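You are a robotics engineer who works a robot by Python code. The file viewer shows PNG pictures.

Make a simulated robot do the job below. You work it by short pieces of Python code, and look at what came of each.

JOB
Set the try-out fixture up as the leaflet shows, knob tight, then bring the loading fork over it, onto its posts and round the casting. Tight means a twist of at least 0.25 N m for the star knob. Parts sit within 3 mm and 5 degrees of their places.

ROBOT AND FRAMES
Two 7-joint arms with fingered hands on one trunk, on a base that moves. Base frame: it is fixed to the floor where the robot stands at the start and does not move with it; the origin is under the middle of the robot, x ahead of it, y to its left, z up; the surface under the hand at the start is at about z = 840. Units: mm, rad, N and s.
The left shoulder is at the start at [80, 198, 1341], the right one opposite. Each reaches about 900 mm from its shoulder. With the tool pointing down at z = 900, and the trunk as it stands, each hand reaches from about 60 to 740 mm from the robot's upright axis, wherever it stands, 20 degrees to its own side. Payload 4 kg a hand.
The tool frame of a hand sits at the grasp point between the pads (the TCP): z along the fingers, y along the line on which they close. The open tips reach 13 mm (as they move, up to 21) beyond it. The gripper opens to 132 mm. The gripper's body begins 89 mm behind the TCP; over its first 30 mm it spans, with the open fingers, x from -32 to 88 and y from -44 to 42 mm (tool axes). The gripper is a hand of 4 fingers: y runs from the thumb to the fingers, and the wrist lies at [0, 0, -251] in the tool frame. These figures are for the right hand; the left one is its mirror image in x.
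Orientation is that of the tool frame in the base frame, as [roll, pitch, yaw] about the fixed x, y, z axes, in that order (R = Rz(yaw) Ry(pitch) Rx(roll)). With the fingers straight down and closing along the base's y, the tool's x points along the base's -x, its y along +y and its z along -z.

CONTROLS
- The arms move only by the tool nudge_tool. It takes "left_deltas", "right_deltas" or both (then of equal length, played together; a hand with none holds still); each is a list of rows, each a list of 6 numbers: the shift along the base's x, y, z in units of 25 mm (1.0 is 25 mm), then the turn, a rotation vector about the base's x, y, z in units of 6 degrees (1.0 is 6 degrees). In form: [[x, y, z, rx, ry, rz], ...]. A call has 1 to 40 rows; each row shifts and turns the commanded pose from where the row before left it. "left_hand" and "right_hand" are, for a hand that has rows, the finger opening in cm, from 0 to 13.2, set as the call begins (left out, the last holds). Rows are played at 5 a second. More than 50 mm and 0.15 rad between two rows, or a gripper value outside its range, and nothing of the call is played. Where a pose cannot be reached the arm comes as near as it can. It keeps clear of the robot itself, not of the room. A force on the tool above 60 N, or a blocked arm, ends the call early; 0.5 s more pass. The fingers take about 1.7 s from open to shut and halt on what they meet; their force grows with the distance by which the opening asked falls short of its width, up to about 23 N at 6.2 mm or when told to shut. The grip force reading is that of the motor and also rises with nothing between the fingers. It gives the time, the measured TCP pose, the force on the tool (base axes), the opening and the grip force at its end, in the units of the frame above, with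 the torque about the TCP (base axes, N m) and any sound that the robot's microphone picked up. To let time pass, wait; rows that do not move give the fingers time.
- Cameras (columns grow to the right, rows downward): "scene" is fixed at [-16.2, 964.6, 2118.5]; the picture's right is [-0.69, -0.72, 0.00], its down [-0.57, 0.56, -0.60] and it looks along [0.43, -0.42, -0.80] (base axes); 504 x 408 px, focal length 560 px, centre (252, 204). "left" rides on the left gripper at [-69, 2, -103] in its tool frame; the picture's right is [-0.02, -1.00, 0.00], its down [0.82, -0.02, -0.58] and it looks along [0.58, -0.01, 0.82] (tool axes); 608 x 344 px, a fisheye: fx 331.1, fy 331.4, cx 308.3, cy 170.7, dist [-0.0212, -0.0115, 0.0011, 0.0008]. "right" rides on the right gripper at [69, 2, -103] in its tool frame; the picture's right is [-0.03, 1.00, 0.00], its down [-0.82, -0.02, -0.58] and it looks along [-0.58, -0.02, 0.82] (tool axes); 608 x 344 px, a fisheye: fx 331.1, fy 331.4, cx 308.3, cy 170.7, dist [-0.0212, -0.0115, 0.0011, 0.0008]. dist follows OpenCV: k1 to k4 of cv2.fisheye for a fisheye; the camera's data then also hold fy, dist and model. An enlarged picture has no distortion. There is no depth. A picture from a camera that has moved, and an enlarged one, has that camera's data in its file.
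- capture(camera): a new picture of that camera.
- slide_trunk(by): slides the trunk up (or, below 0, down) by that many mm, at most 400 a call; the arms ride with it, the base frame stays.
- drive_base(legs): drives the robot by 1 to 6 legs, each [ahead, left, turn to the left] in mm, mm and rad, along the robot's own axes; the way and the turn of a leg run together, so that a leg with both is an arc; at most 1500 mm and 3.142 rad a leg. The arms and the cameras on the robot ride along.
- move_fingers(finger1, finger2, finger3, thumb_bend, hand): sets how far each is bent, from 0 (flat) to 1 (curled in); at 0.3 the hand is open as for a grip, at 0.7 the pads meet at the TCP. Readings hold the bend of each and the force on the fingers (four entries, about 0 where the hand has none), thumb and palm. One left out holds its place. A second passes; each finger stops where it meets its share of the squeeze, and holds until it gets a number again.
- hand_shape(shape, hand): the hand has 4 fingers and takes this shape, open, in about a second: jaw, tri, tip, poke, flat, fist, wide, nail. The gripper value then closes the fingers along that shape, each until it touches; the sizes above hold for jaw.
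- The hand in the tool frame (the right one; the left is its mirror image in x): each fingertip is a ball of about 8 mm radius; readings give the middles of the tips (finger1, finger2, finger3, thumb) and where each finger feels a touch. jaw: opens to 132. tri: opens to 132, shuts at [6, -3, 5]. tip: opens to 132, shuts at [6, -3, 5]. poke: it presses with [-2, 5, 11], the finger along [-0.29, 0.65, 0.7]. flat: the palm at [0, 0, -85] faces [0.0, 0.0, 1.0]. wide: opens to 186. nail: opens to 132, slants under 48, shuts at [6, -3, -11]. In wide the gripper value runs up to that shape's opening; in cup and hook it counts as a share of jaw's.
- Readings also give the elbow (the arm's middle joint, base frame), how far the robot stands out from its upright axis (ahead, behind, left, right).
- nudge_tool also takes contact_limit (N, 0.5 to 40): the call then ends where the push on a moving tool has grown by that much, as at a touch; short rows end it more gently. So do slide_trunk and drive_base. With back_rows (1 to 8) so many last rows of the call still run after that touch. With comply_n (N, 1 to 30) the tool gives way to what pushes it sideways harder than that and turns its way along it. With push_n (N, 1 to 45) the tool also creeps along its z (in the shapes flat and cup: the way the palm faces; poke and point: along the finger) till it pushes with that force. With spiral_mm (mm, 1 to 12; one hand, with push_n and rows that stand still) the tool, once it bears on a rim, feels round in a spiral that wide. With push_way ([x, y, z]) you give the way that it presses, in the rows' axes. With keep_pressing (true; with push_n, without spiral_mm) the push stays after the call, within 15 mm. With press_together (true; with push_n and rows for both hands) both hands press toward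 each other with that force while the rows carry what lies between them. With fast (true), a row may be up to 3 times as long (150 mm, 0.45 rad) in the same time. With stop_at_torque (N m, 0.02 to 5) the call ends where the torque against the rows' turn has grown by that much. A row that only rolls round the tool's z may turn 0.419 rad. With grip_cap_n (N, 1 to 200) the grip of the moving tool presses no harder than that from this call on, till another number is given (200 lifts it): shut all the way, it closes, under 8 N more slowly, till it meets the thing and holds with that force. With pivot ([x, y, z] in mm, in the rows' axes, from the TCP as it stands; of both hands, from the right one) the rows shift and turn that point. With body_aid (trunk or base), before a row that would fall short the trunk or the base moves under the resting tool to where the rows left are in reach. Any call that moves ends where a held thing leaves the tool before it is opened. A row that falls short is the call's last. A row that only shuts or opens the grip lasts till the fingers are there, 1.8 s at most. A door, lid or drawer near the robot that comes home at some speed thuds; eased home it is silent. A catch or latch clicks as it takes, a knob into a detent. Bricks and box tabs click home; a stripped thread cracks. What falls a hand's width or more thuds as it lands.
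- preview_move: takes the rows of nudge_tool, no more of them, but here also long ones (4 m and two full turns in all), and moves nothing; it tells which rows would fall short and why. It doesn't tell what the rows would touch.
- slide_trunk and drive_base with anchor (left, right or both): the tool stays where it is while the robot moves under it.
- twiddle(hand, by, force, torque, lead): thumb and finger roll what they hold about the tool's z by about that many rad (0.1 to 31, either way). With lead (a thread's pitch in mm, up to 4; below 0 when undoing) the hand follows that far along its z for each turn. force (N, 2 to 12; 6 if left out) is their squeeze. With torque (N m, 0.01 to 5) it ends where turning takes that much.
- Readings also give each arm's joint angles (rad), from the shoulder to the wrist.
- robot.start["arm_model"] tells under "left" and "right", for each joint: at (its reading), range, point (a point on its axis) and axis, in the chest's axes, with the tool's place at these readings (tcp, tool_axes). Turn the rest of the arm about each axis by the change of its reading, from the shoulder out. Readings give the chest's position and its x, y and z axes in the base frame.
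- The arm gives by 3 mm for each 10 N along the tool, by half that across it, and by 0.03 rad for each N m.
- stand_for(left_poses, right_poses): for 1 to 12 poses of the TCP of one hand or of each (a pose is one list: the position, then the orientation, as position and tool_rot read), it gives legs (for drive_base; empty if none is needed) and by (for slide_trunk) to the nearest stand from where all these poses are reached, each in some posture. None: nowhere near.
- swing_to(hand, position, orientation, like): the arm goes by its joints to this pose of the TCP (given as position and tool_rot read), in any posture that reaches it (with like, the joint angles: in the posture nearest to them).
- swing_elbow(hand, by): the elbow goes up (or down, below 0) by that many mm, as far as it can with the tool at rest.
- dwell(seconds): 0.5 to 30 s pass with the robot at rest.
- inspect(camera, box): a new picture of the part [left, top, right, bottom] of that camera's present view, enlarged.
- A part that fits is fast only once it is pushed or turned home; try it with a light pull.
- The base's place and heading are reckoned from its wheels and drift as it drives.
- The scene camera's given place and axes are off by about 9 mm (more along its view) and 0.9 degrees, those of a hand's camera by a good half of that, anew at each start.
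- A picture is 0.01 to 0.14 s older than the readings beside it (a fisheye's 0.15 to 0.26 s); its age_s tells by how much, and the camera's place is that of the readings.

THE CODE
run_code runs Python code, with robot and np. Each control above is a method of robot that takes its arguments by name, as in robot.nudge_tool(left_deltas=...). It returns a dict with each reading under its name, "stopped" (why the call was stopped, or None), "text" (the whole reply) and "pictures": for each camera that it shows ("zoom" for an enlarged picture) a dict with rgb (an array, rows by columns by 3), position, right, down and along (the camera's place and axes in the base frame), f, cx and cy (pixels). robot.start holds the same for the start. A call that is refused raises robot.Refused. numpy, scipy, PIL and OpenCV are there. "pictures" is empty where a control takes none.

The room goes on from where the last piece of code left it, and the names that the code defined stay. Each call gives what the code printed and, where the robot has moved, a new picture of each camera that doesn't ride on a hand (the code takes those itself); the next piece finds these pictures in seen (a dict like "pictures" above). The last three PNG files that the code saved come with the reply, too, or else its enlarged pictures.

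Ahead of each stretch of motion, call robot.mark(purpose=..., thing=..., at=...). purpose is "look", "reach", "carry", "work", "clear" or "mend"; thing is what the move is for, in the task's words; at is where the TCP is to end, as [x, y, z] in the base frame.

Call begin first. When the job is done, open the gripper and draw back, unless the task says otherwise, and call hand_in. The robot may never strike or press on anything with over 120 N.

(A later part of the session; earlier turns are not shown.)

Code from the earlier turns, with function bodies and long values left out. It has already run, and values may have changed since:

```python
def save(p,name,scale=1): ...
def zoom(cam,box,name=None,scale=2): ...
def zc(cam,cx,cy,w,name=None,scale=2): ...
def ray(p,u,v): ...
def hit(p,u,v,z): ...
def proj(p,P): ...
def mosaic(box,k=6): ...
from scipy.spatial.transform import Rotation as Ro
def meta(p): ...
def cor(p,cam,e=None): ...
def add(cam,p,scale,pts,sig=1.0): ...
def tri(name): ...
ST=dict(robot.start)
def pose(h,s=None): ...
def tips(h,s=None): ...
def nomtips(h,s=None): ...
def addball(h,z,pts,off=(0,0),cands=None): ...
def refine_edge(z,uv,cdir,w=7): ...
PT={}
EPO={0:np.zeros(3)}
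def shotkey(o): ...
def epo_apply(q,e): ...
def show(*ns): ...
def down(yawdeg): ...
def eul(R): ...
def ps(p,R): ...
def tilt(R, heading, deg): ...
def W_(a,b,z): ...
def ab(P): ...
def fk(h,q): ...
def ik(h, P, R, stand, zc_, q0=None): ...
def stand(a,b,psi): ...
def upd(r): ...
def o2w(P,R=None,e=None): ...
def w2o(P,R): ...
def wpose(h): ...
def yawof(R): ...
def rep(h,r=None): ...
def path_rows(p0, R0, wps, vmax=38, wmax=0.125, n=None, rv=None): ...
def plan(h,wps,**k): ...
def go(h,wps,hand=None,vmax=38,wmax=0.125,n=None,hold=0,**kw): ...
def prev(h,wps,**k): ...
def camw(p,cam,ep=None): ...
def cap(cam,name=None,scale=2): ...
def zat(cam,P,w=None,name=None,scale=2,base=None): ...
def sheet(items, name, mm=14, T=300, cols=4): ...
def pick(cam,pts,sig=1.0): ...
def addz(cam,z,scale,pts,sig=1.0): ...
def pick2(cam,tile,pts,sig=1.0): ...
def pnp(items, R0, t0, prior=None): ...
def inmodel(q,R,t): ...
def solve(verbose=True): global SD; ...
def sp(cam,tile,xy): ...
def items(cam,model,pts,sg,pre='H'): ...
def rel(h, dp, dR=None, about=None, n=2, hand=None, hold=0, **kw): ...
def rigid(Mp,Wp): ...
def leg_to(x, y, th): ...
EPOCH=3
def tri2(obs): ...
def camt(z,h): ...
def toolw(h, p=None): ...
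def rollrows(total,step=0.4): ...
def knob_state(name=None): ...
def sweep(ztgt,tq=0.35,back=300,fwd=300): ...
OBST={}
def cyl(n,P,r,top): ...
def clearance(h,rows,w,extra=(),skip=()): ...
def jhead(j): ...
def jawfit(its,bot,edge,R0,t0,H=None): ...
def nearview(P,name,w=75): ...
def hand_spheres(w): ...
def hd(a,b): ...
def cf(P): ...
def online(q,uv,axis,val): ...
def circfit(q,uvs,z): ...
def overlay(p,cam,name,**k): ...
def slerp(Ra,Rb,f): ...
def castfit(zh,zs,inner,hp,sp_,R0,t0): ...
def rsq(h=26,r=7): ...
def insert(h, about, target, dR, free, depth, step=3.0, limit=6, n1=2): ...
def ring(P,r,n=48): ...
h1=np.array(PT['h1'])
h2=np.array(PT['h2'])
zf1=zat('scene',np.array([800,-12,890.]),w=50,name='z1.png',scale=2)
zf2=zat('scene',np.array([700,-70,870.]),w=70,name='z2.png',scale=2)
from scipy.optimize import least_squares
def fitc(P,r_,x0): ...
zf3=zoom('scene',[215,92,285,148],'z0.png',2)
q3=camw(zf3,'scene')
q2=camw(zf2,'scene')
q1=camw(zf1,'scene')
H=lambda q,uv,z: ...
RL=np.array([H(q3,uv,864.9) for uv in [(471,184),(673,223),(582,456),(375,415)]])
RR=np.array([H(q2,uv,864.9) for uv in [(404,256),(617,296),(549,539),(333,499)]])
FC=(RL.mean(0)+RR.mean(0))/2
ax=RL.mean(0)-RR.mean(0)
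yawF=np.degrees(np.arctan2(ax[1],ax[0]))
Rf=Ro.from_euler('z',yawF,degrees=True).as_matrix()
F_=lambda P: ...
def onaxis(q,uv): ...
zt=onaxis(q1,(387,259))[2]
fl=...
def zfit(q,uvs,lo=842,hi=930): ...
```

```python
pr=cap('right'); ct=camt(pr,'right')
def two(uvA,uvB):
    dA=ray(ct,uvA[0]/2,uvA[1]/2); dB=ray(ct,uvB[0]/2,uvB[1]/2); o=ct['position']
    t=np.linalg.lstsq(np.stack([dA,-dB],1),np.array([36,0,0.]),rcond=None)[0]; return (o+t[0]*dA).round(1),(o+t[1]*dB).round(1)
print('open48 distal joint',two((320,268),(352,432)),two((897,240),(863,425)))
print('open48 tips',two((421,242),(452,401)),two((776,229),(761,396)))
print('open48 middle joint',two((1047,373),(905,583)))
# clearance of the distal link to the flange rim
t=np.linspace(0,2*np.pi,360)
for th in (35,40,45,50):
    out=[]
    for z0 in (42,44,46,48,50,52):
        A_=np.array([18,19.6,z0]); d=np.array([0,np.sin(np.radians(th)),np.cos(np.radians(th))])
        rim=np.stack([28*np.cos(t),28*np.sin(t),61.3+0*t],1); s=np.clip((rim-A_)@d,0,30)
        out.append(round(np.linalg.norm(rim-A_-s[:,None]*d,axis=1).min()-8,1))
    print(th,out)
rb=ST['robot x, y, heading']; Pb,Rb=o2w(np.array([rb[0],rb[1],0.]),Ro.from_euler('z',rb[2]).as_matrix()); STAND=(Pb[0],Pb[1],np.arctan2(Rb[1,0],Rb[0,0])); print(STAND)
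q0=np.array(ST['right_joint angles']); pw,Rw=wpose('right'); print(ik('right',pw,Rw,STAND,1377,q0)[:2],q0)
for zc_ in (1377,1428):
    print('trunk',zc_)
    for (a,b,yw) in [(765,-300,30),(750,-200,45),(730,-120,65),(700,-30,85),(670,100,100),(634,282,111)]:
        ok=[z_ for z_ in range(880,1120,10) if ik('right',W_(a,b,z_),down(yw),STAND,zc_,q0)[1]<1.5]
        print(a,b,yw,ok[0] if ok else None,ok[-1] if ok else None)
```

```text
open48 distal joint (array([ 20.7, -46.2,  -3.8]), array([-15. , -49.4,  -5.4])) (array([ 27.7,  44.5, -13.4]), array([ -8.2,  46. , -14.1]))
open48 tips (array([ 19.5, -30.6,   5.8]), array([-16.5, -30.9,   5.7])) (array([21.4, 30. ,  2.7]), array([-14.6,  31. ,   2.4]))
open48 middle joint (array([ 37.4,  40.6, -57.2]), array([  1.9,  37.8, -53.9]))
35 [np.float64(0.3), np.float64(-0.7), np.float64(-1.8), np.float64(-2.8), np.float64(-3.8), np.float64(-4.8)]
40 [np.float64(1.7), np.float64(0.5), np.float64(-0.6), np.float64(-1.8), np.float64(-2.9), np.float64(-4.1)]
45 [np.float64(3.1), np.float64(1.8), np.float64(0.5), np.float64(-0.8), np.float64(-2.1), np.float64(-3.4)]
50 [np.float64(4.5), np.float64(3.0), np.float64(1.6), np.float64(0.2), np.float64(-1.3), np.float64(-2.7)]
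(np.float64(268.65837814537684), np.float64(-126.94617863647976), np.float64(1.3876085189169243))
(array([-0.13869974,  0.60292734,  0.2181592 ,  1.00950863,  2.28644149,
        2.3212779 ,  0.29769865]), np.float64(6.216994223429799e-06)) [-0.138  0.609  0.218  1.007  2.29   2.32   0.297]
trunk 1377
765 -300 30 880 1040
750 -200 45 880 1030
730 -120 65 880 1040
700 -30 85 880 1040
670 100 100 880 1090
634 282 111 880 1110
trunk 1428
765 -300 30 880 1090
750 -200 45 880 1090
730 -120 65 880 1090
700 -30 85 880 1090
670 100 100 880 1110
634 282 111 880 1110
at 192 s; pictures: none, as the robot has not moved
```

```python
cyl('post2',h2,11,955); cyl('post2pin',h2,4,971)
Z0=45.5; ZT=Z0+5   # TCP height above the fork's underside
def boxpts(x0,x1,y0,y1,z0,z1,s=10):
    X,Y,Z=np.meshgrid(np.linspace(x0,x1,max(2,int(abs(x1-x0)/s)+1)),np.linspace(y0,y1,max(2,int(abs(y1-y0)/s)+1)),[z0,z1]); return np.c_[X.ravel(),Y.ravel(),Z.ravel()]
FM=np.vstack([boxpts(-107,107,-29,29,0,28)]+[boxpts(s*107,s*168,-38,38,0,24) for s in(1,-1)]+[boxpts(s*168,s*220,t*25,t*37,7,17,5) for s in(1,-1) for t in (1,-1)])
def forkclear(p,R,rows):
    Rz=Ro.from_euler('z',EPO[EPOCH][2]).as_matrix(); best={}
    loc=np.c_[-FM[:,0],FM[:,1],ZT-FM[:,2]]
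    l0=np.array(W_(888,-33,0)[:2]); l1_=np.array(W_(945,381,0)[:2]); e=(l1_-l0)/np.linalg.norm(l1_-l0); nn=np.array([e[1],-e[0]])
    for i,row in enumerate(rows):
        for k_ in range(4):
            p=p+Rz@np.array(row[:3])*25/4; R=Ro.from_rotvec(Rz@np.radians(np.array(row[3:])*6/4)).as_matrix()@R
            C=p+loc@R.T; res={}
            for n,(c,r_,top) in OBST.items():
                if n=='flange': continue
                res[n]=np.hypot(np.maximum(np.linalg.norm(C[:,:2]-c,axis=1)-r_,0),np.maximum(C[:,2]-top,0)).min()
            s=(C[:,:2]-l0)@e; d=(C[:,:2]-l0)@nn
            res['leaflet']=np.hypot(np.maximum(-s,0),np.maximum(-d,0)).min()
            res['trunk']=np.linalg.norm(C[:,:2]-STAND[:2],axis=1).min()-200
            for n,d in res.items():
                if n not in best or d<best[n][0]: best[n]=(round(float(d),1),i)
    return {n:v for n,v in best.items() if v[0]<120}
FT=(h1+h2)/2; yawT=np.degrees(np.arctan2(*(h1-h2)[1::-1])); print(FT,yawT)
GF=np.r_[FC[:2],841.2+ZT]
carry=[(GF+[0,0,38],down(yawF)),(W_(745,-268,985),down(42)),(W_(715,-175,1040),down(68)),(W_(685,-20,1049),down(92)),(W_(650,170,1049),down(107)),(np.r_[FT[:2],981+ZT],down(yawT))]
p0,R0=w2o(GF,down(yawF)); rows=path_rows(p0,R0,[w2o(*w) for w in carry],vmax=32,wmax=0.09); print(len(rows),forkclear(GF,down(yawF),rows))
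pw,Rw=wpose('right')
HF=GF+[0,0,52]
app=[(pw+[0,0,20],Rw),(pw+[0,0,50],Rw),(W_(690,170,1020),down(101)),(W_(745,-100,1005),down(60)),(W_(763,-275,968),down(34)),(HF,down(yawF))]
print(clearance('right',plan('right',app),7.0))
allw=app+[(GF,down(yawF))]+carry+[(np.r_[FT[:2],952+ZT],down(yawT))]
rr=[]; pp,RR_=pose('right')
for w in allw:
    P_,R_=w2o(*w); rr.append(np.r_[(P_-pp)/25,np.degrees(Ro.from_matrix(R_@RR_.T).as_rotvec())/6].tolist()); pp,RR_=P_,R_
print(robot.preview_move(right_deltas=rr)['text'])
for uv in [(465,512),(252,466)]:
    d=ray(q1,uv[0]/2,uv[1]/2); o=q1['position']; ts=np.linspace(1500,2000,50001); Pp=o+ts[:,None]*d; k_=np.argmax(np.linalg.norm(Pp[:,:2]-FC[:2],axis=1)<18.8); print('hose',F_(Pp[k_]))
```

```text
[491.22399623 490.17089101 859.68383623] 110.89037553574354
26 {'knob': (70.9, 25), 'jawR': (83.1, 24), 'jawL': (76.0, 25), 'casting': (4.0, 25), 'post1': (26.0, 25), 'post1pin': (10.2, 25), 'post2': (26.0, 25), 'post2pin': (10.2, 25), 'leaflet': (1.3, 9)}
{'flange': (15.7, 19), 'casting': (32.0, 7), 'post1': (37.8, 0), 'post2': (-8.0, 0), 'post2pin': (-1.6, 1)}
right hand would fall short: row 10, 11, 12, 13, 14 (row 10: the arm would meet the robot's body; short by 37.0 mm and 0.14 rad; another posture of the arm reaches the last pose; with body_aid the robot looks for a place from which the rows are in reach)
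right fingertips at the last pose, as now bent (base frame): [[467.0, 476.0, 995.0], [463.0, 513.0, 995.0], [472.0, 517.0, 995.0], [496.0, 488.0, 995.0]]
hose [-16.7   8.6  26.8]
hose [17.4  7.2 26.2]
at 192 s; pictures: scene
```

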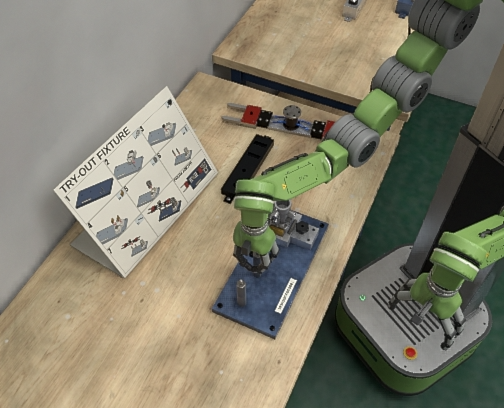

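```python
pw,Rw=wpose('right')
robot.mark(purpose='clear',thing='post',at=w2o(pw+[0,0,50],Rw)[0].tolist())
r=upd(robot.nudge_tool(right_deltas=[[0]*6],right_hand=7.0)); rep('right',r)
if ST['right_grip_width']>45 and max(ST['right_finger forces'])<1:
    r=upd(robot.slide_trunk(by=50)); rep('right',r)
    pw,Rw=wpose('right')
    app=[(np.r_[pw[:2]+0.12*(W_(690,170,0)[:2]-pw[:2]),1008],down(110)),(W_(690,170,1020),down(101)),(W_(745,-100,1005),down(60)),(W_(763,-275,968),down(34)),(HF,down(yawF))]
    print(clearance('right',plan('right',app),7.0))
    carry=[(GF+[0,0,38],down(yawF)),(W_(742,-275,980),down(48)),(W_(712,-200,1035),down(78)),(W_(685,-50,1049),down(99)),(W_(650,170,1049),down(109)),(np.r_[FT[:2],981+ZT],down(yawT))]
    p0,R0=w2o(GF,down(yawF)); rows=path_rows(p0,R0,[w2o(*w) for w in carry],vmax=32,wmax=0.09); print(len(rows),forkclear(GF,down(yawF),rows))
    allw=app+[(GF,down(yawF))]+carry+[(np.r_[FT[:2],952+ZT],down(yawT))]
    rr=[]; pp,RR_=pose('right')
    for w in allw:
        P_,R_=w2o(*w); rr.append(np.r_[(P_-pp)/25,np.degrees(Ro.from_matrix(R_@RR_.T).as_rotvec())/6].tolist()); pp,RR_=P_,R_
    print(robot.preview_move(right_deltas=rr)['text'])
    zpo=zoom('right',[230,0,390,220],'z1.png',1); zpo['ep']=EPOCH
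```

```text
right t 194.1 stopped None pos [502.9 464.1 944.5] yaw 111.51 z-axis [-0.06 -0.09] F [-0.9, 0.1, -0.2] T [-0.03, -0.01, 0.01] w 70.0 gf 0.1 q [-0.14  0.61  0.22  1.01  2.29  2.32  0.3 ] trunk 1376.4
   > right joints allow a turn about the tool's z of: [2.618, -3.491]
right t 195.3 stopped None pos [504.4 462.8 992.9] yaw 111.51 z-axis [-0.06 -0.09] F [0.2, 0.0, 0.0] T [-0.01, 0.01, 0.01] w 69.4 gf 0.1 q [-0.14  0.6   0.23  1.    2.29  2.32  0.3 ] trunk 1426.0
{'flange': (15.7, 17), 'casting': (31.9, 5), 'post2': (27.6, 0), 'post2pin': (12.2, 0)}
29 {'knob': (70.9, 28), 'jawR': (83.0, 27), 'jawL': (76.0, 28), 'casting': (4.0, 28), 'post1': (26.0, 28), 'post1pin': (10.2, 28), 'post2': (26.0, 28), 'post2pin': (10.2, 28), 'leaflet': (23.0, 11)}
right hand would fall short: row 10, 11, 12, 13 (row 10: the arm would meet the robot's body; short by 142.0 mm and 0.349 rad; another posture of the arm reaches the last pose; with body_aid the robot looks for a place from which the rows are in reach)
right fingertips at the last pose, as now bent (base frame): [[440.0, 467.0, 998.0], [426.0, 500.0, 998.0], [506.0, 533.0, 998.0], [519.0, 499.0, 998.0]]
at 195 s; pictures: scene, z1.png
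```

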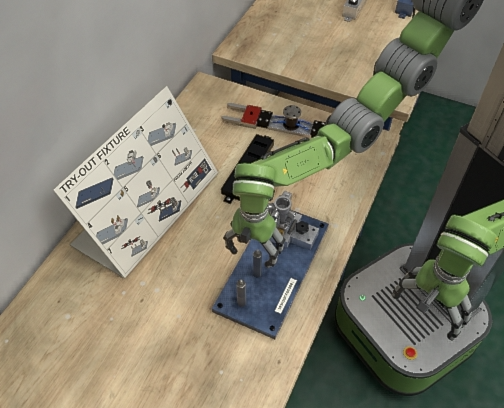

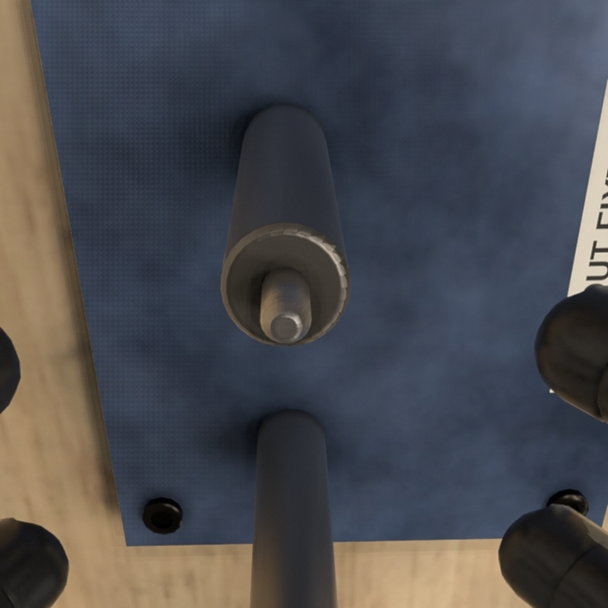

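```python
def longrows(ws,start=None):
    rr=[]; pp,RR_=start or pose('right')
    for w in ws:
        P_,R_=w2o(*w); rr.append(np.r_[(P_-pp)/25,np.degrees(Ro.from_matrix(R_@RR_.T).as_rotvec())/6].tolist()); pp,RR_=P_,R_
    return rr
variants={
'A':[(GF+[0,0,38],down(yawF)),(W_(768,-270,980),down(58)),(W_(768,-200,1025),down(92)),(W_(738,-70,1046),down(106)),(W_(672,130,1046),down(110)),(np.r_[FT[:2],981+ZT],down(yawT))],
'B':[(GF+[0,0,38],down(yawF)),(W_(780,-275,975),down(60)),(W_(790,-200,1015),down(97)),(W_(770,-70,1042),down(109)),(W_(690,130,1046),down(111)),(np.r_[FT[:2],981+ZT],down(yawT))],
}
for k_,cw in variants.items():
    p0,R0=w2o(GF,down(yawF)); rows=path_rows(p0,R0,[w2o(*w) for w in cw],vmax=32,wmax=0.09); print(k_,len(rows),forkclear(GF,down(yawF),rows))
    rr=longrows(app+[(GF,down(yawF))])+rows+[[0,0,-29/25,0,0,0]]
    print(len(rr),robot.preview_move(right_deltas=rr)['text'].split('\n')[0])
ps=cap('scene'); qs=camw(ps,'scene')
for uv in [(350,15),(403,12),(215,62),(300,82)]: print(uv,ab(hit(qs,uv[0],uv[1],870)))
```

```text
A 32 {'knob': (70.8, 31), 'jawR': (80.9, 29), 'jawL': (76.0, 31), 'casting': (4.0, 31), 'post1': (26.0, 31), 'post1pin': (10.2, 31), 'post2': (26.0, 31), 'post2pin': (10.2, 31), 'leaflet': (0.0, 13)}
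39 every row is in reach
B 33 {'knob': (70.9, 32), 'jawR': (81.1, 30), 'jawL': (76.0, 32), 'casting': (4.0, 32), 'post1': (26.0, 32), 'post1pin': (10.2, 32), 'post2': (26.0, 32), 'post2pin': (10.2, 32), 'leaflet': (0.0, 13)}
40 every row is in reach
(350, 15) [ 784.  -906.3  870. ]
(403, 12) [  611.  -1007.8   870. ]
(215, 62) [1112.8 -452.2  870. ]
(300, 82) [ 810.1 -479.4  870. ]
at 195 s; pictures: scene
```

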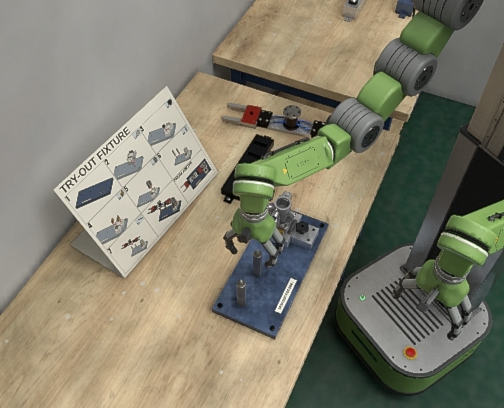

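```python
b0=hit(qs,218,175,841.2); b1=hit(qs,124,277,841.2); e=(b1-b0)/np.linalg.norm(b1-b0)
d=ray(qs,167,87); o=qs['position']; t0=o+d*((b0-o)@e)/(d@e); print(ab(b0),ab(b1),ab(t0))
up=(t0-b0); Lh=np.linalg.norm(up); up/=Lh; Lw=np.linalg.norm(b1-b0)
def leafd(C):
    s=np.clip((C-b0)@e,0,Lw); u=np.clip((C-b0)@up,0,Lh); return np.linalg.norm(C-b0-s[:,None]*e-u[:,None]*up,axis=1).min()
def leafclear(p,R,rows):
    Rz=Ro.from_euler('z',EPO[EPOCH][2]).as_matrix(); loc=np.c_[-FM[:,0],FM[:,1],ZT-FM[:,2]]; out=[]
    for row in rows:
        p=p+Rz@np.array(row[:3])*25; R=Ro.from_rotvec(Rz@np.radians(np.array(row[3:])*6)).as_matrix()@R
        C=p+loc@R.T; c,r_,top=OBST['casting']
        out.append((int(leafd(C)),int(np.hypot(np.maximum(np.linalg.norm(C[:,:2]-c,axis=1)-r_,0),np.maximum(C[:,2]-top,0)).min())))
    return out
variants['C']=[(GF+[0,0,38],down(yawF)),(W_(765,-285,975),down(58)),(W_(765,-215,1025),down(96)),(W_(738,-75,1048),down(109)),(W_(672,130,1049),down(111)),(np.r_[FT[:2],981+ZT],down(yawT))]
for k_ in 'AC':
    cw=variants[k_]
    p0,R0=w2o(GF,down(yawF)); rows=path_rows(p0,R0,[w2o(*w) for w in cw],vmax=32,wmax=0.09); print(k_,len(rows),forkclear(GF,down(yawF),rows)); print(leafclear(GF,down(yawF),rows))
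    rr=longrows(app+[(GF,down(yawF))])+rows
    print(len(rr),robot.preview_move(right_deltas=rr[:40])['text'].split('\n')[0])
```

```text
[883.4 -26.9 841.2] [944.7 381.  841.2] [1032.6  -49.3 1104. ]
A 32 {'knob': (70.8, 31), 'jawR': (80.9, 29), 'jawL': (76.0, 31), 'casting': (4.0, 31), 'post1': (26.0, 31), 'post1pin': (10.2, 31), 'post2': (26.0, 31), 'post2pin': (10.2, 31), 'leaflet': (0.0, 13)}
[(206, 319), (202, 319), (183, 322), (158, 324), (135, 320), (112, 307), (91, 293), (73, 279), (60, 263), (58, 245), (56, 226), (46, 205), (47, 181), (64, 155), (87, 128), (113, 99), (134, 75), (151, 54), (166, 40), (179, 28), (192, 21), (202, 19), (208, 18), (213, 18), (221, 18), (229, 18), (236, 17), (245, 15), (251, 12), (259, 8), (264, 5), (267, 4)]
38 every row is in reach
C 33 {'knob': (70.9, 32), 'jawR': (81.8, 31), 'jawL': (76.0, 32), 'casting': (4.0, 32), 'post1': (26.0, 32), 'post1pin': (10.2, 32), 'post2': (26.0, 32), 'post2pin': (10.2, 32), 'leaflet': (13.2, 14)}
[(206, 319), (202, 319), (184, 324), (162, 328), (141, 325), (121, 313), (103, 301), (87, 288), (76, 273), (72, 254), (73, 234), (64, 211), (59, 187), (66, 162), (84, 136), (109, 106), (129, 78), (146, 60), (160, 44), (173, 33), (184, 26), (193, 21), (202, 21), (206, 21), (212, 21), (220, 21), (228, 21), (236, 20), (245, 17), (251, 13), (259, 9), (264, 5), (267, 4)]
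39 every row is in reach
at 195 s; pictures: scene
```

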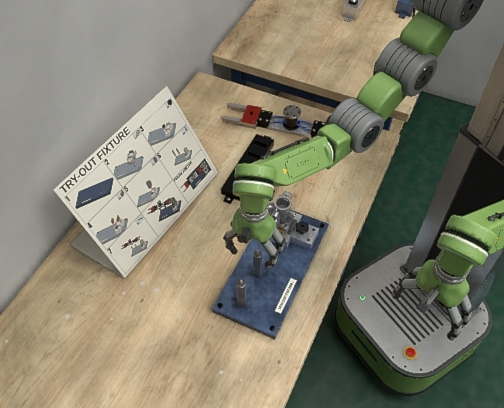

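```python
cyl('flange',FC,28,912)
app=[app[0],(W_(695,170,1018),down(101)),(W_(755,-100,1003),down(60)),(W_(766,-275,966),down(34)),(HF,down(yawF))]
print(clearance('right',plan('right',app),7.0))
rr=prev('right',app)
if 'every row' in rr['text']:
    robot.mark(purpose='reach',thing='loading fork',at=w2o(GF,down(yawF))[0].tolist())
    go('right',app)
    pF=cap('right','r.png')
```

```text
{'flange': (18.7, 17), 'casting': (33.4, 5), 'post2': (27.6, 0), 'post2pin': (12.3, 0)}
18 rows: every row is in reach
right fingertips at the last pose, as now bent (base frame): [[780.0, 39.0, 939.0], [811.0, 58.0, 939.0], [855.0, -16.0, 939.0], [825.0, -35.0, 939.0]]
right t 199.9 stopped None pos [822.   -6.7 945. ] yaw 29.75 z-axis [-0.03 -0.06] F [0.2, 0.0, 0.4] T [0.01, -0.03, 0.01] w 69.4 gf 0.1 q [ 1.16 -0.34  0.79  1.42  2.24  2.39  0.37] trunk 1432.1
   > right joints allow a turn about the tool's z of: [2.793, -3.665]
at 200 s; pictures: scene, r.png
```

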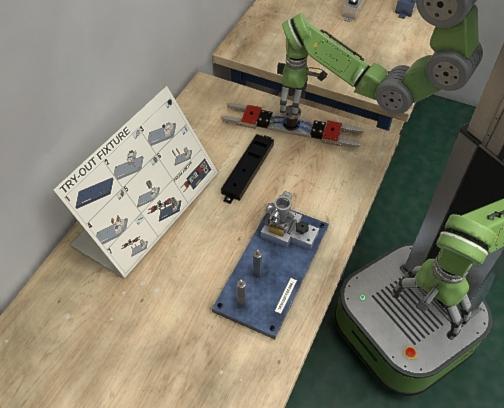

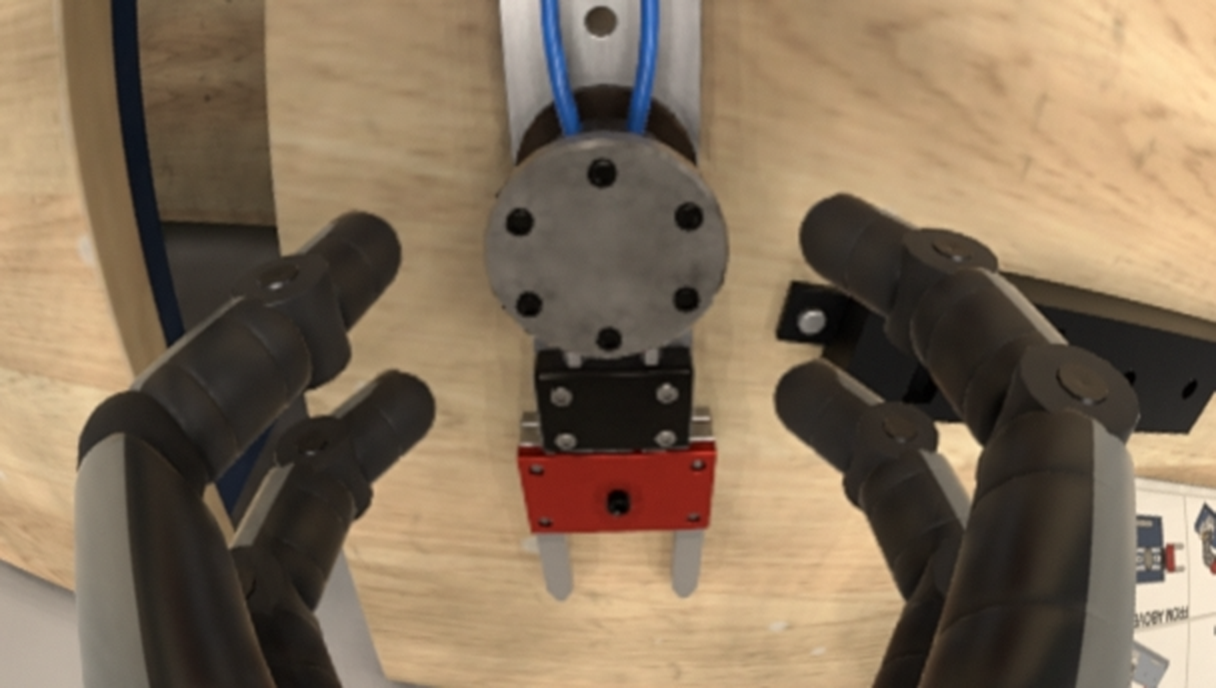

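```python
zA=zoom('right',[230,0,380,185],'z0.png',1.5); zA['ep']=EPOCH
zB=zoom('right',[245,170,375,310],'z1.png',1.5); zB['ep']=EPOCH
zP=zoom('scene',[205,185,335,320],'z2.png',2); zP['ep']=EPOCH
```

```text
at 200 s; pictures: z0.png, z1.png, z2.png
```

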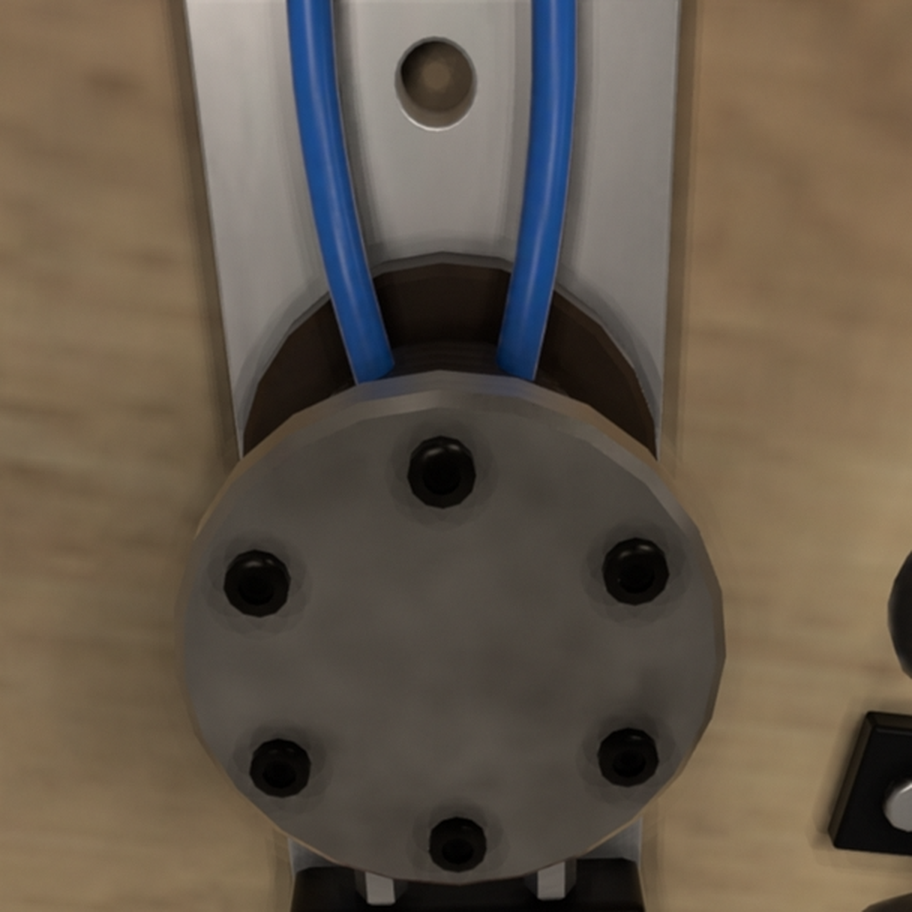

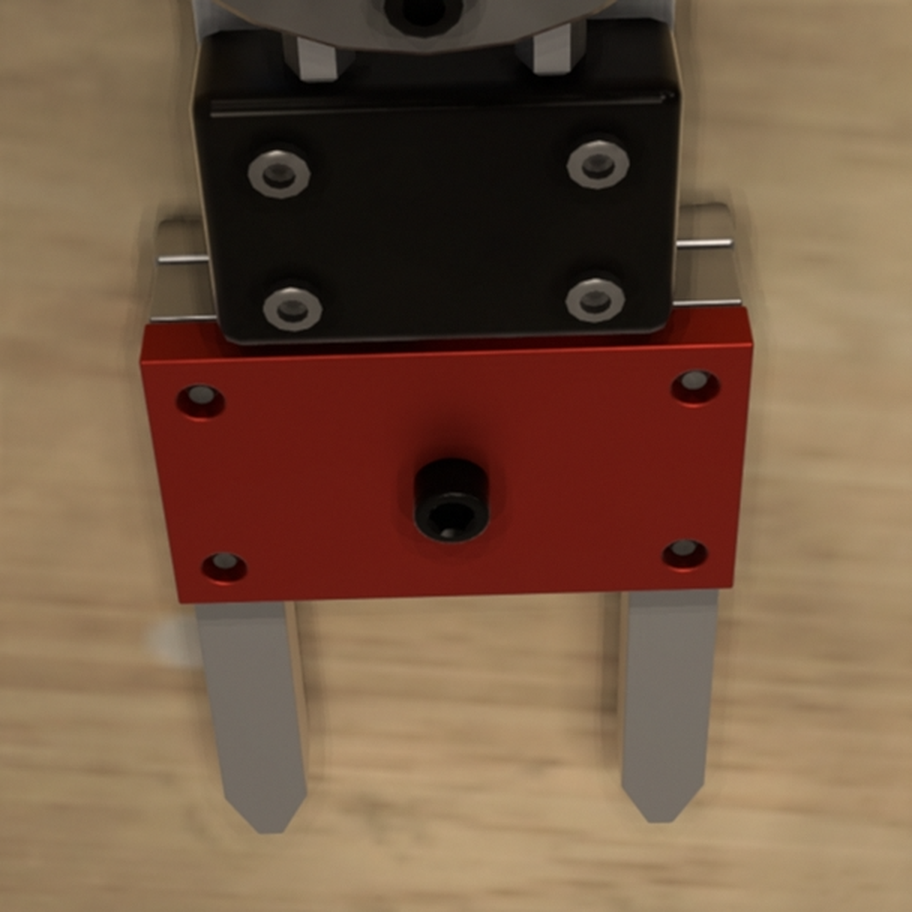

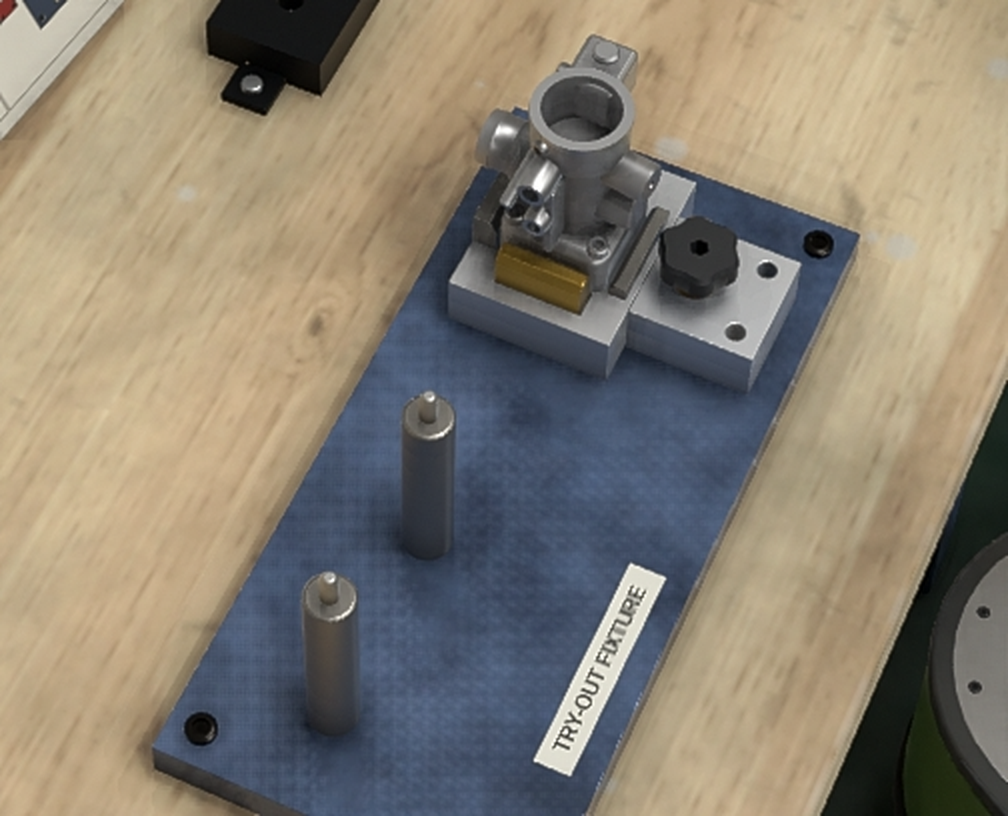

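```python
qa=camw(zA,'right'); qb=camw(zB,'right'); pt_,Rt_=toolw('right',zA); pw,Rw=wpose('right'); print(pt_,pw,yawof(Rt_))
Hs=lambda q,uv,z:hit(q,uv[0]/1.5,uv[1]/1.5,841.2+z)
scr=np.array([Hs(qa,uv,69) for uv in [(441.5,471),(636,571),(628,758),(457.5,845),(280.5,768),(257,583)]])
for P in scr: print('screw',F_(P))
print('centre',F_(scr.mean(0)))
hole=Hs(qa,(436,83),11.8); print('hole',F_(hole),np.linalg.norm(Hs(qa,(395,83),11.8)-Hs(qa,(478,83),11.8)))
red=np.array([Hs(qb,uv,23.7) for uv in [(141,363),(753,345),(733,587),(179,603)]])
for P in red: print('red',F_(P))
for uv in [(224,796),(307,794),(621,784),(705,783),(272,833),(661,823)]: print('tine',F_(Hs(qb,uv,17)))
for uv in [(279,174),(598,164),(595,300),(292,308)]: print('box',F_(Hs(qb,uv,30)))
print('centre in tool',Rt_.T@(scr.mean(0)-pt_))
ax=red.mean(0)-hole; print('yaw',np.degrees(np.arctan2(ax[1],ax[0])))
zs=zat('scene',np.r_[FT[:2],965],w=50,scale=2); 
overlay(zs,'scene','z2.png',lines=[ring(np.r_[h[:2],z_],r_) for h in (h1,h2) for z_,r_ in ((954,11),(969.6,2.2))])
```

```text
[821.98020569  -8.96494242 943.98467259] [821.99472692  -6.70564836 945.        ] 29.797339424634917
screw [-20.4  -0.1  69. ]
screw [-9.9 18.2 69. ]
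screw [11.1 18.2 69. ]
screw [21.6  0.  69. ]
screw [ 11.2 -18.1  69. ]
screw [ -9.8 -18.2  69. ]
centre [ 0.6 -0.  69. ]
hole [-44.6  -0.1  11.8] 9.483678668443952
red [107.  -37.3  23.7]
red [106.8  37.8  23.7]
red [152.8  38.1  23.7]
red [153.1 -37.4  23.7]
tine [208.5 -36.8  17. ]
tine [208.5 -23.9  17. ]
tine [208.   24.8  17. ]
tine [208.3  37.8  17. ]
tine [218.8 -30.1  17. ]
tine [218.8  31.4  17. ]
box [ 72.1 -17.4  30. ]
box [71.9 17.7 30. ]
box [92.4 17.8 30. ]
box [ 92.4 -17.4  30. ]
centre in tool [-1.38991572  1.14654604 33.77864907]
yaw 30.124770690597035
at 200 s; pictures: z2.png
```

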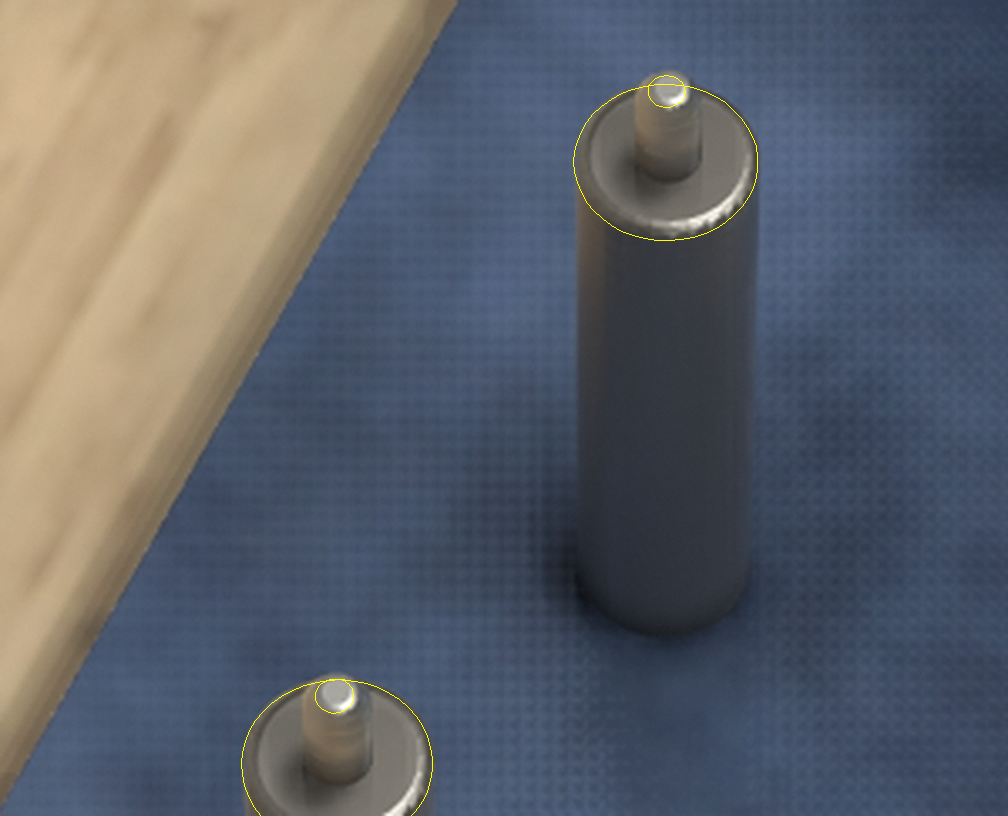

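```python
d=Rt_@np.array([-1.1,1.1,0]); d[2]=(841.2+ZT)-0.5*(pt_[2]+pw[2]); print(d)
go('right',[(pw+[d[0],d[1],d[2]*0.4],down(30.0)),(pw+d,down(30.0))],vmax=20,contact_limit=8)
pF=cap('right','r.png'); zA2=zoom('right',[200,0,410,300],'z0.png',1.5); zA2['ep']=EPOCH
```

```text
[  0.40794055   1.50118396 -52.79233629]
right t 203.1 stopped None pos [822.9  -4.  891.3] yaw 29.75 z-axis [-0.03 -0.06] F [-0.6, 0.1, 0.2] T [0.02, 0.02, 0.01] w 69.4 gf 0.1 q [ 1.16 -0.27  0.62  1.39  2.38  2.17  0.52] trunk 1432.1
   > right joints allow a turn about the tool's z of: [2.443, -3.665]
at 203 s; pictures: scene, r.png, z0.png
```

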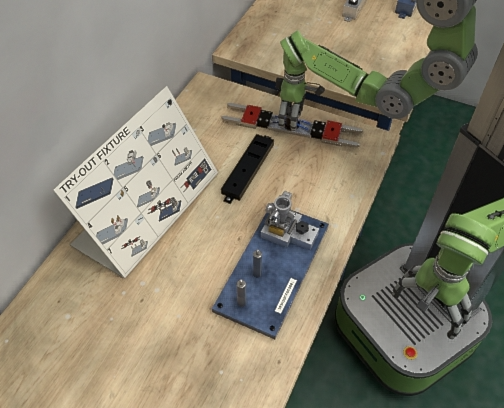

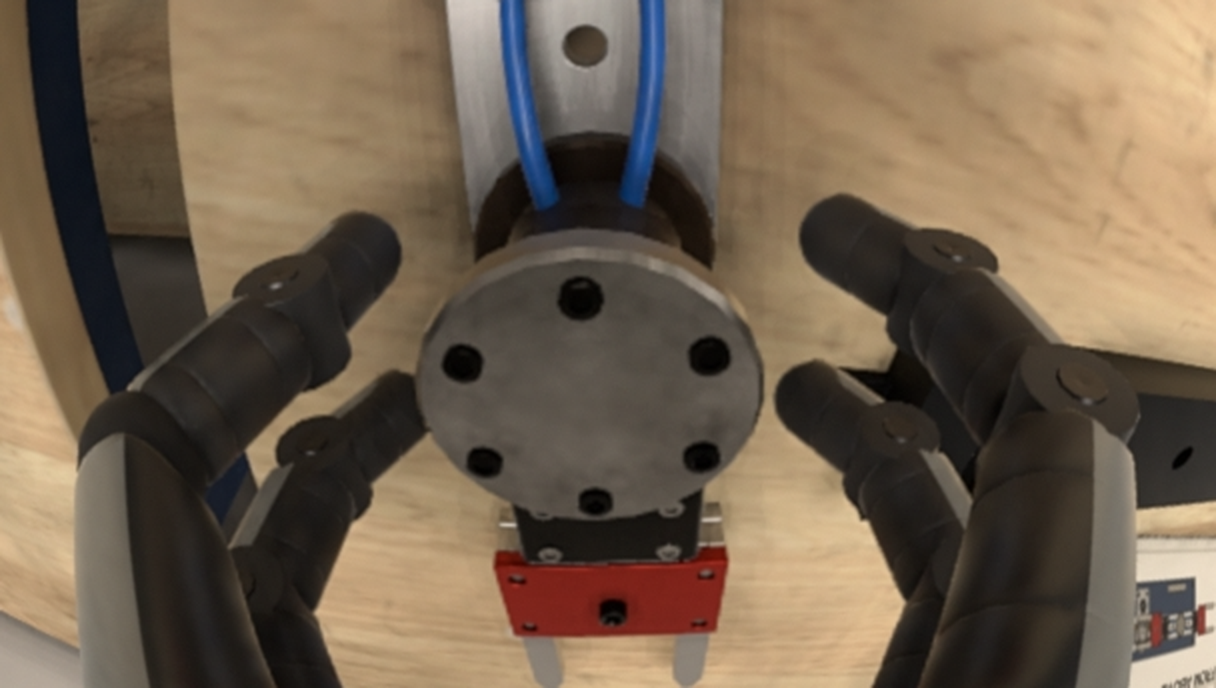

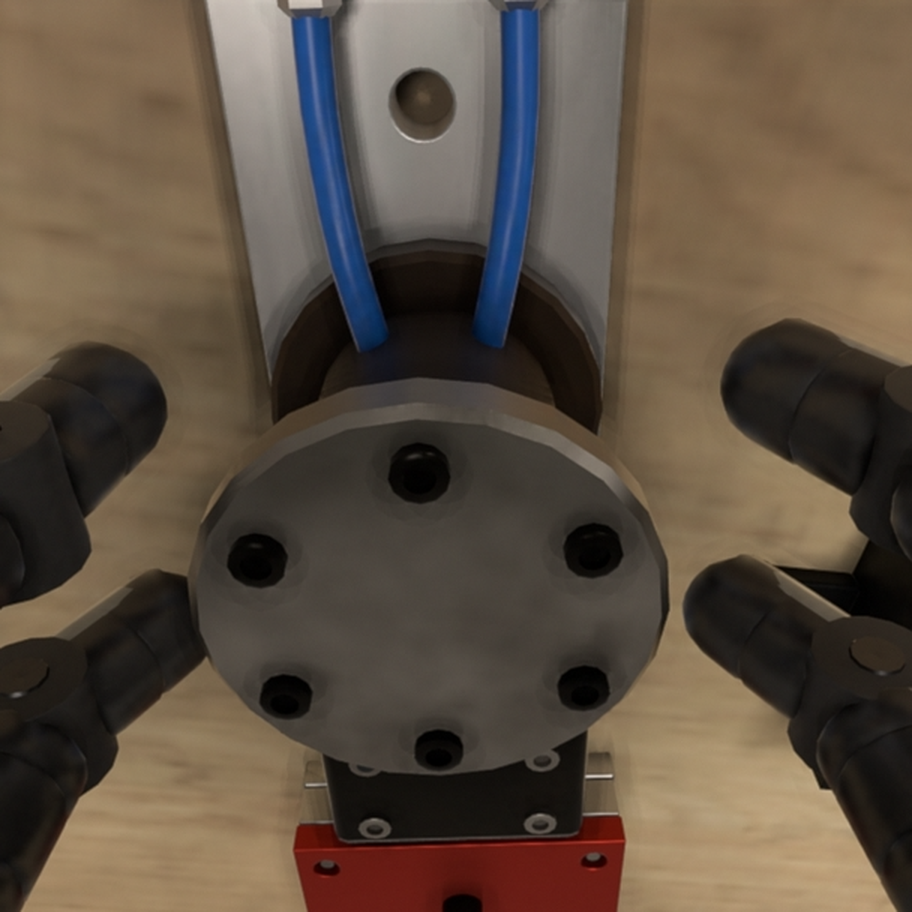

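```python
FKP={'hole':(-45,0,11.8),'s0':(-21,0,69.4),'s1':(-10.5,18.2,69.4),'s2':(10.5,18.2,69.4),'s3':(21,0,69.4),'s4':(10.5,-18.2,69.4),'s5':(-10.5,-18.2,69.4),
 'ra':(107,-37.8,23.7),'rb':(107,37.8,23.7),'rc':(153,37.8,23.7),'rd':(153,-37.8,23.7),'ba':(92.4,-17.6,30),'bb':(92.4,17.6,30)}
R0f=np.diag([-1,1,-1.])
def forkfit(obs,verbose=True):
    # obs: list of (picture,scale,{name:uv}); returns fork pose in the tool frame
    def f(x):
        R=R0f@Ro.from_rotvec(x[3:]).as_matrix(); o=[]
        for z,s,dd in obs:
            c=camt(z,'right')
            for n,uv in dd.items(): o.append((proj(c,x[:3]+R@np.array(FKP[n]))-np.array(uv)/s)*331/z['f'])
        return np.concatenate(o)
    s=least_squares(f,np.r_[0,0,ZT,0,0,0]); R=R0f@Ro.from_rotvec(s.x[3:]).as_matrix()
    if verbose: print('fork in tool',s.x[:3].round(2),'rot(deg, fork axes)',np.degrees(s.x[3:]).round(2),'rms',np.sqrt((s.fun**2).mean()).round(2))
    return s.x[:3],R
forkfit([(zA,1.5,dict(hole=(436,83),s0=(441.5,471),s1=(636,571),s2=(628,758),s3=(457.5,845),s4=(280.5,768),s5=(257,583))),(zB,1.5,dict(ra=(141,363),rb=(753,345),rc=(733,587),rd=(179,603),bb=(595,300),ba=(292,308)))])
tf,Rf_=forkfit([(zA2,1.5,dict(hole=(423,105),s0=(419,473),s1=(593,550),s2=(584,688),s3=(439,750),s4=(286,696),s5=(257,560),ra=(294,849),rb=(625,840),ba=(374,828),bb=(540,823)))])
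print(tf+Rf_@np.array([0,0,Z0]),ST['right_fingertips'])
```

```text
fork in tool [ -1.33   1.37 103.08] rot(deg, fork axes) [ 0.18 -0.01  0.32] rms 0.09
fork in tool [ 0.63 -1.3  51.39] rot(deg, fork axes) [0.24 0.24 0.31] rms 0.3
[ 0.43320241 -1.49503352  5.89541254] [[18.3, 42.8, 4.8], [-17.9, 42.7, 4.7], [-17.9, -42.3, 5.3], [17.5, -43.4, 5.6]]
at 203 s; pictures: none, as the robot has not moved
```

```python
r=upd(robot.nudge_tool(right_deltas=[[0]*6]*4,right_hand=0)); rep('right',r)
print(ST['right_fingertips'],ST['right_finger forces'],ST['right_touch'])
pF=cap('right','r.png')
```

```text
right t 206.3 stopped None pos [824.   -4.  888.4] yaw 29.98 z-axis [-0.26  0.68] F [0.9, -2.2, -0.4] T [0.48, 0.1, 0.15] w 22.6 gf 23.1 q [ 1.17 -0.26  0.62  1.39  2.4   2.16  0.52] trunk 1432.1
   > right joints allow a turn about the tool's z of: [2.443, -3.665]
[[18.2, 14.2, 4.7], [-17.4, 12.1, 4.1], [-18.3, -13.3, 4.3], [19.0, -18.8, 3.6]] [27.3, 19.7, 22.1, 0.0, 22.1, 0.0] [[14.8, 11.6, 5.9], [-14.4, 8.1, 5.7], [-14.2, -11.2, 6.1], [17.1, -22.7, -11.7]]
at 206 s; pictures: scene, r.png
```

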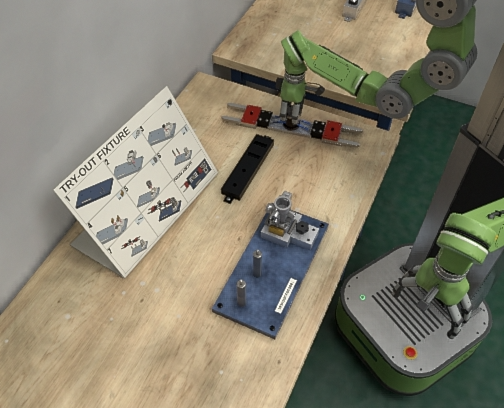

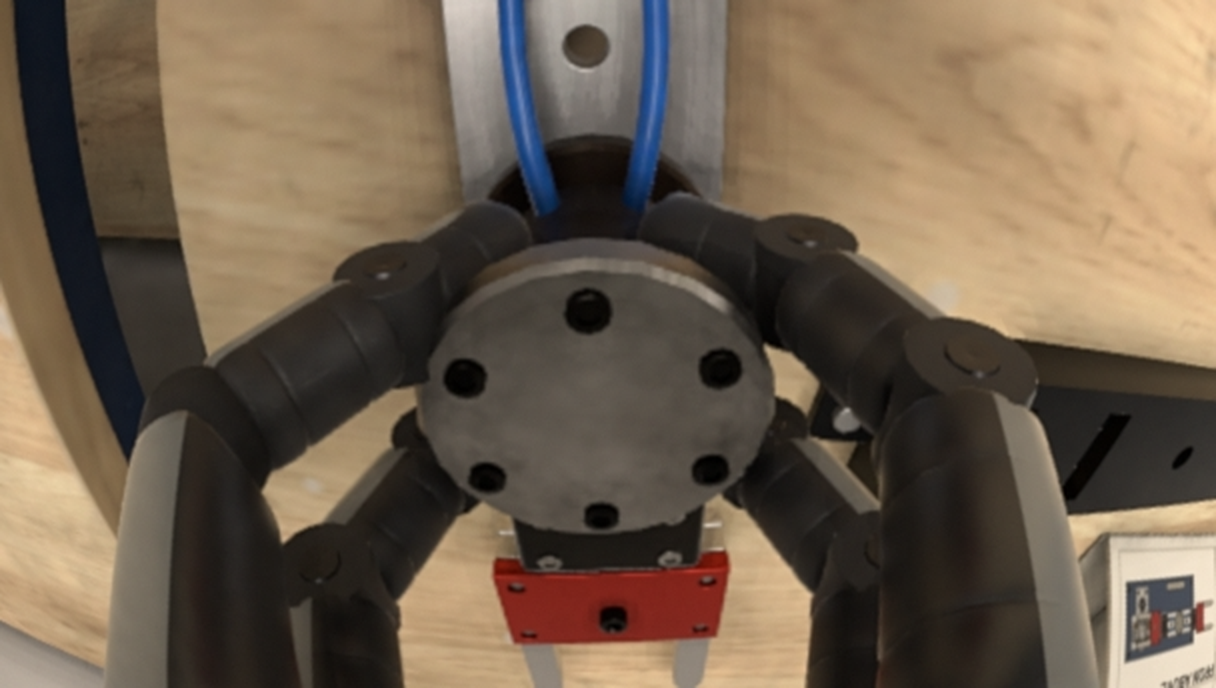

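```python
OBST.pop('flange',None)
robot.mark(purpose='carry',thing='loading fork',at=w2o(np.r_[FT[:2],954+ZT],down(yawT))[0].tolist())
r=upd(robot.nudge_tool(right_deltas=[[0,0,d_/25,0,0,0] for d_ in (4,8,12,12,6)])); rep('right',r)
print(ST['right_fingertips'],ST['right_finger forces'],ST['right_touch'])
zA2=zoom('right',[200,0,410,200],'z0.png',1.5); zA2['ep']=EPOCH
zB2=zoom('right',[235,215,375,344],'z1.png',1.5); zB2['ep']=EPOCH
zs=zoom('scene',[212,70,372,160],'z2.png',2); zs['ep']=EPOCH
```

```text
right t 207.6 stopped None pos [823.2  -4.  931.9] yaw 29.98 z-axis [-0.08  0.26] F [-0.1, -0.5, -18.3] T [0.03, 0.0, -0.01] w 21.6 gf 23.1 q [ 1.16 -0.32  0.75  1.43  2.27  2.35  0.4 ] trunk 1433.8
   > right joints allow a turn about the tool's z of: [2.618, -3.665]
[[18.6, 14.7, 4.9], [-17.4, 12.1, 4.1], [-18.3, -13.3, 4.3], [19.1, -17.1, 3.0]] [26.5, 23.8, 22.5, 0.0, 21.7, 0.1] [[13.8, 11.4, 5.2], [-15.0, 11.0, 1.3], [-13.8, -11.8, 7.2], [15.9, -20.6, -9.1]]
at 208 s; pictures: scene, z0.png, z1.png, z2.png
```

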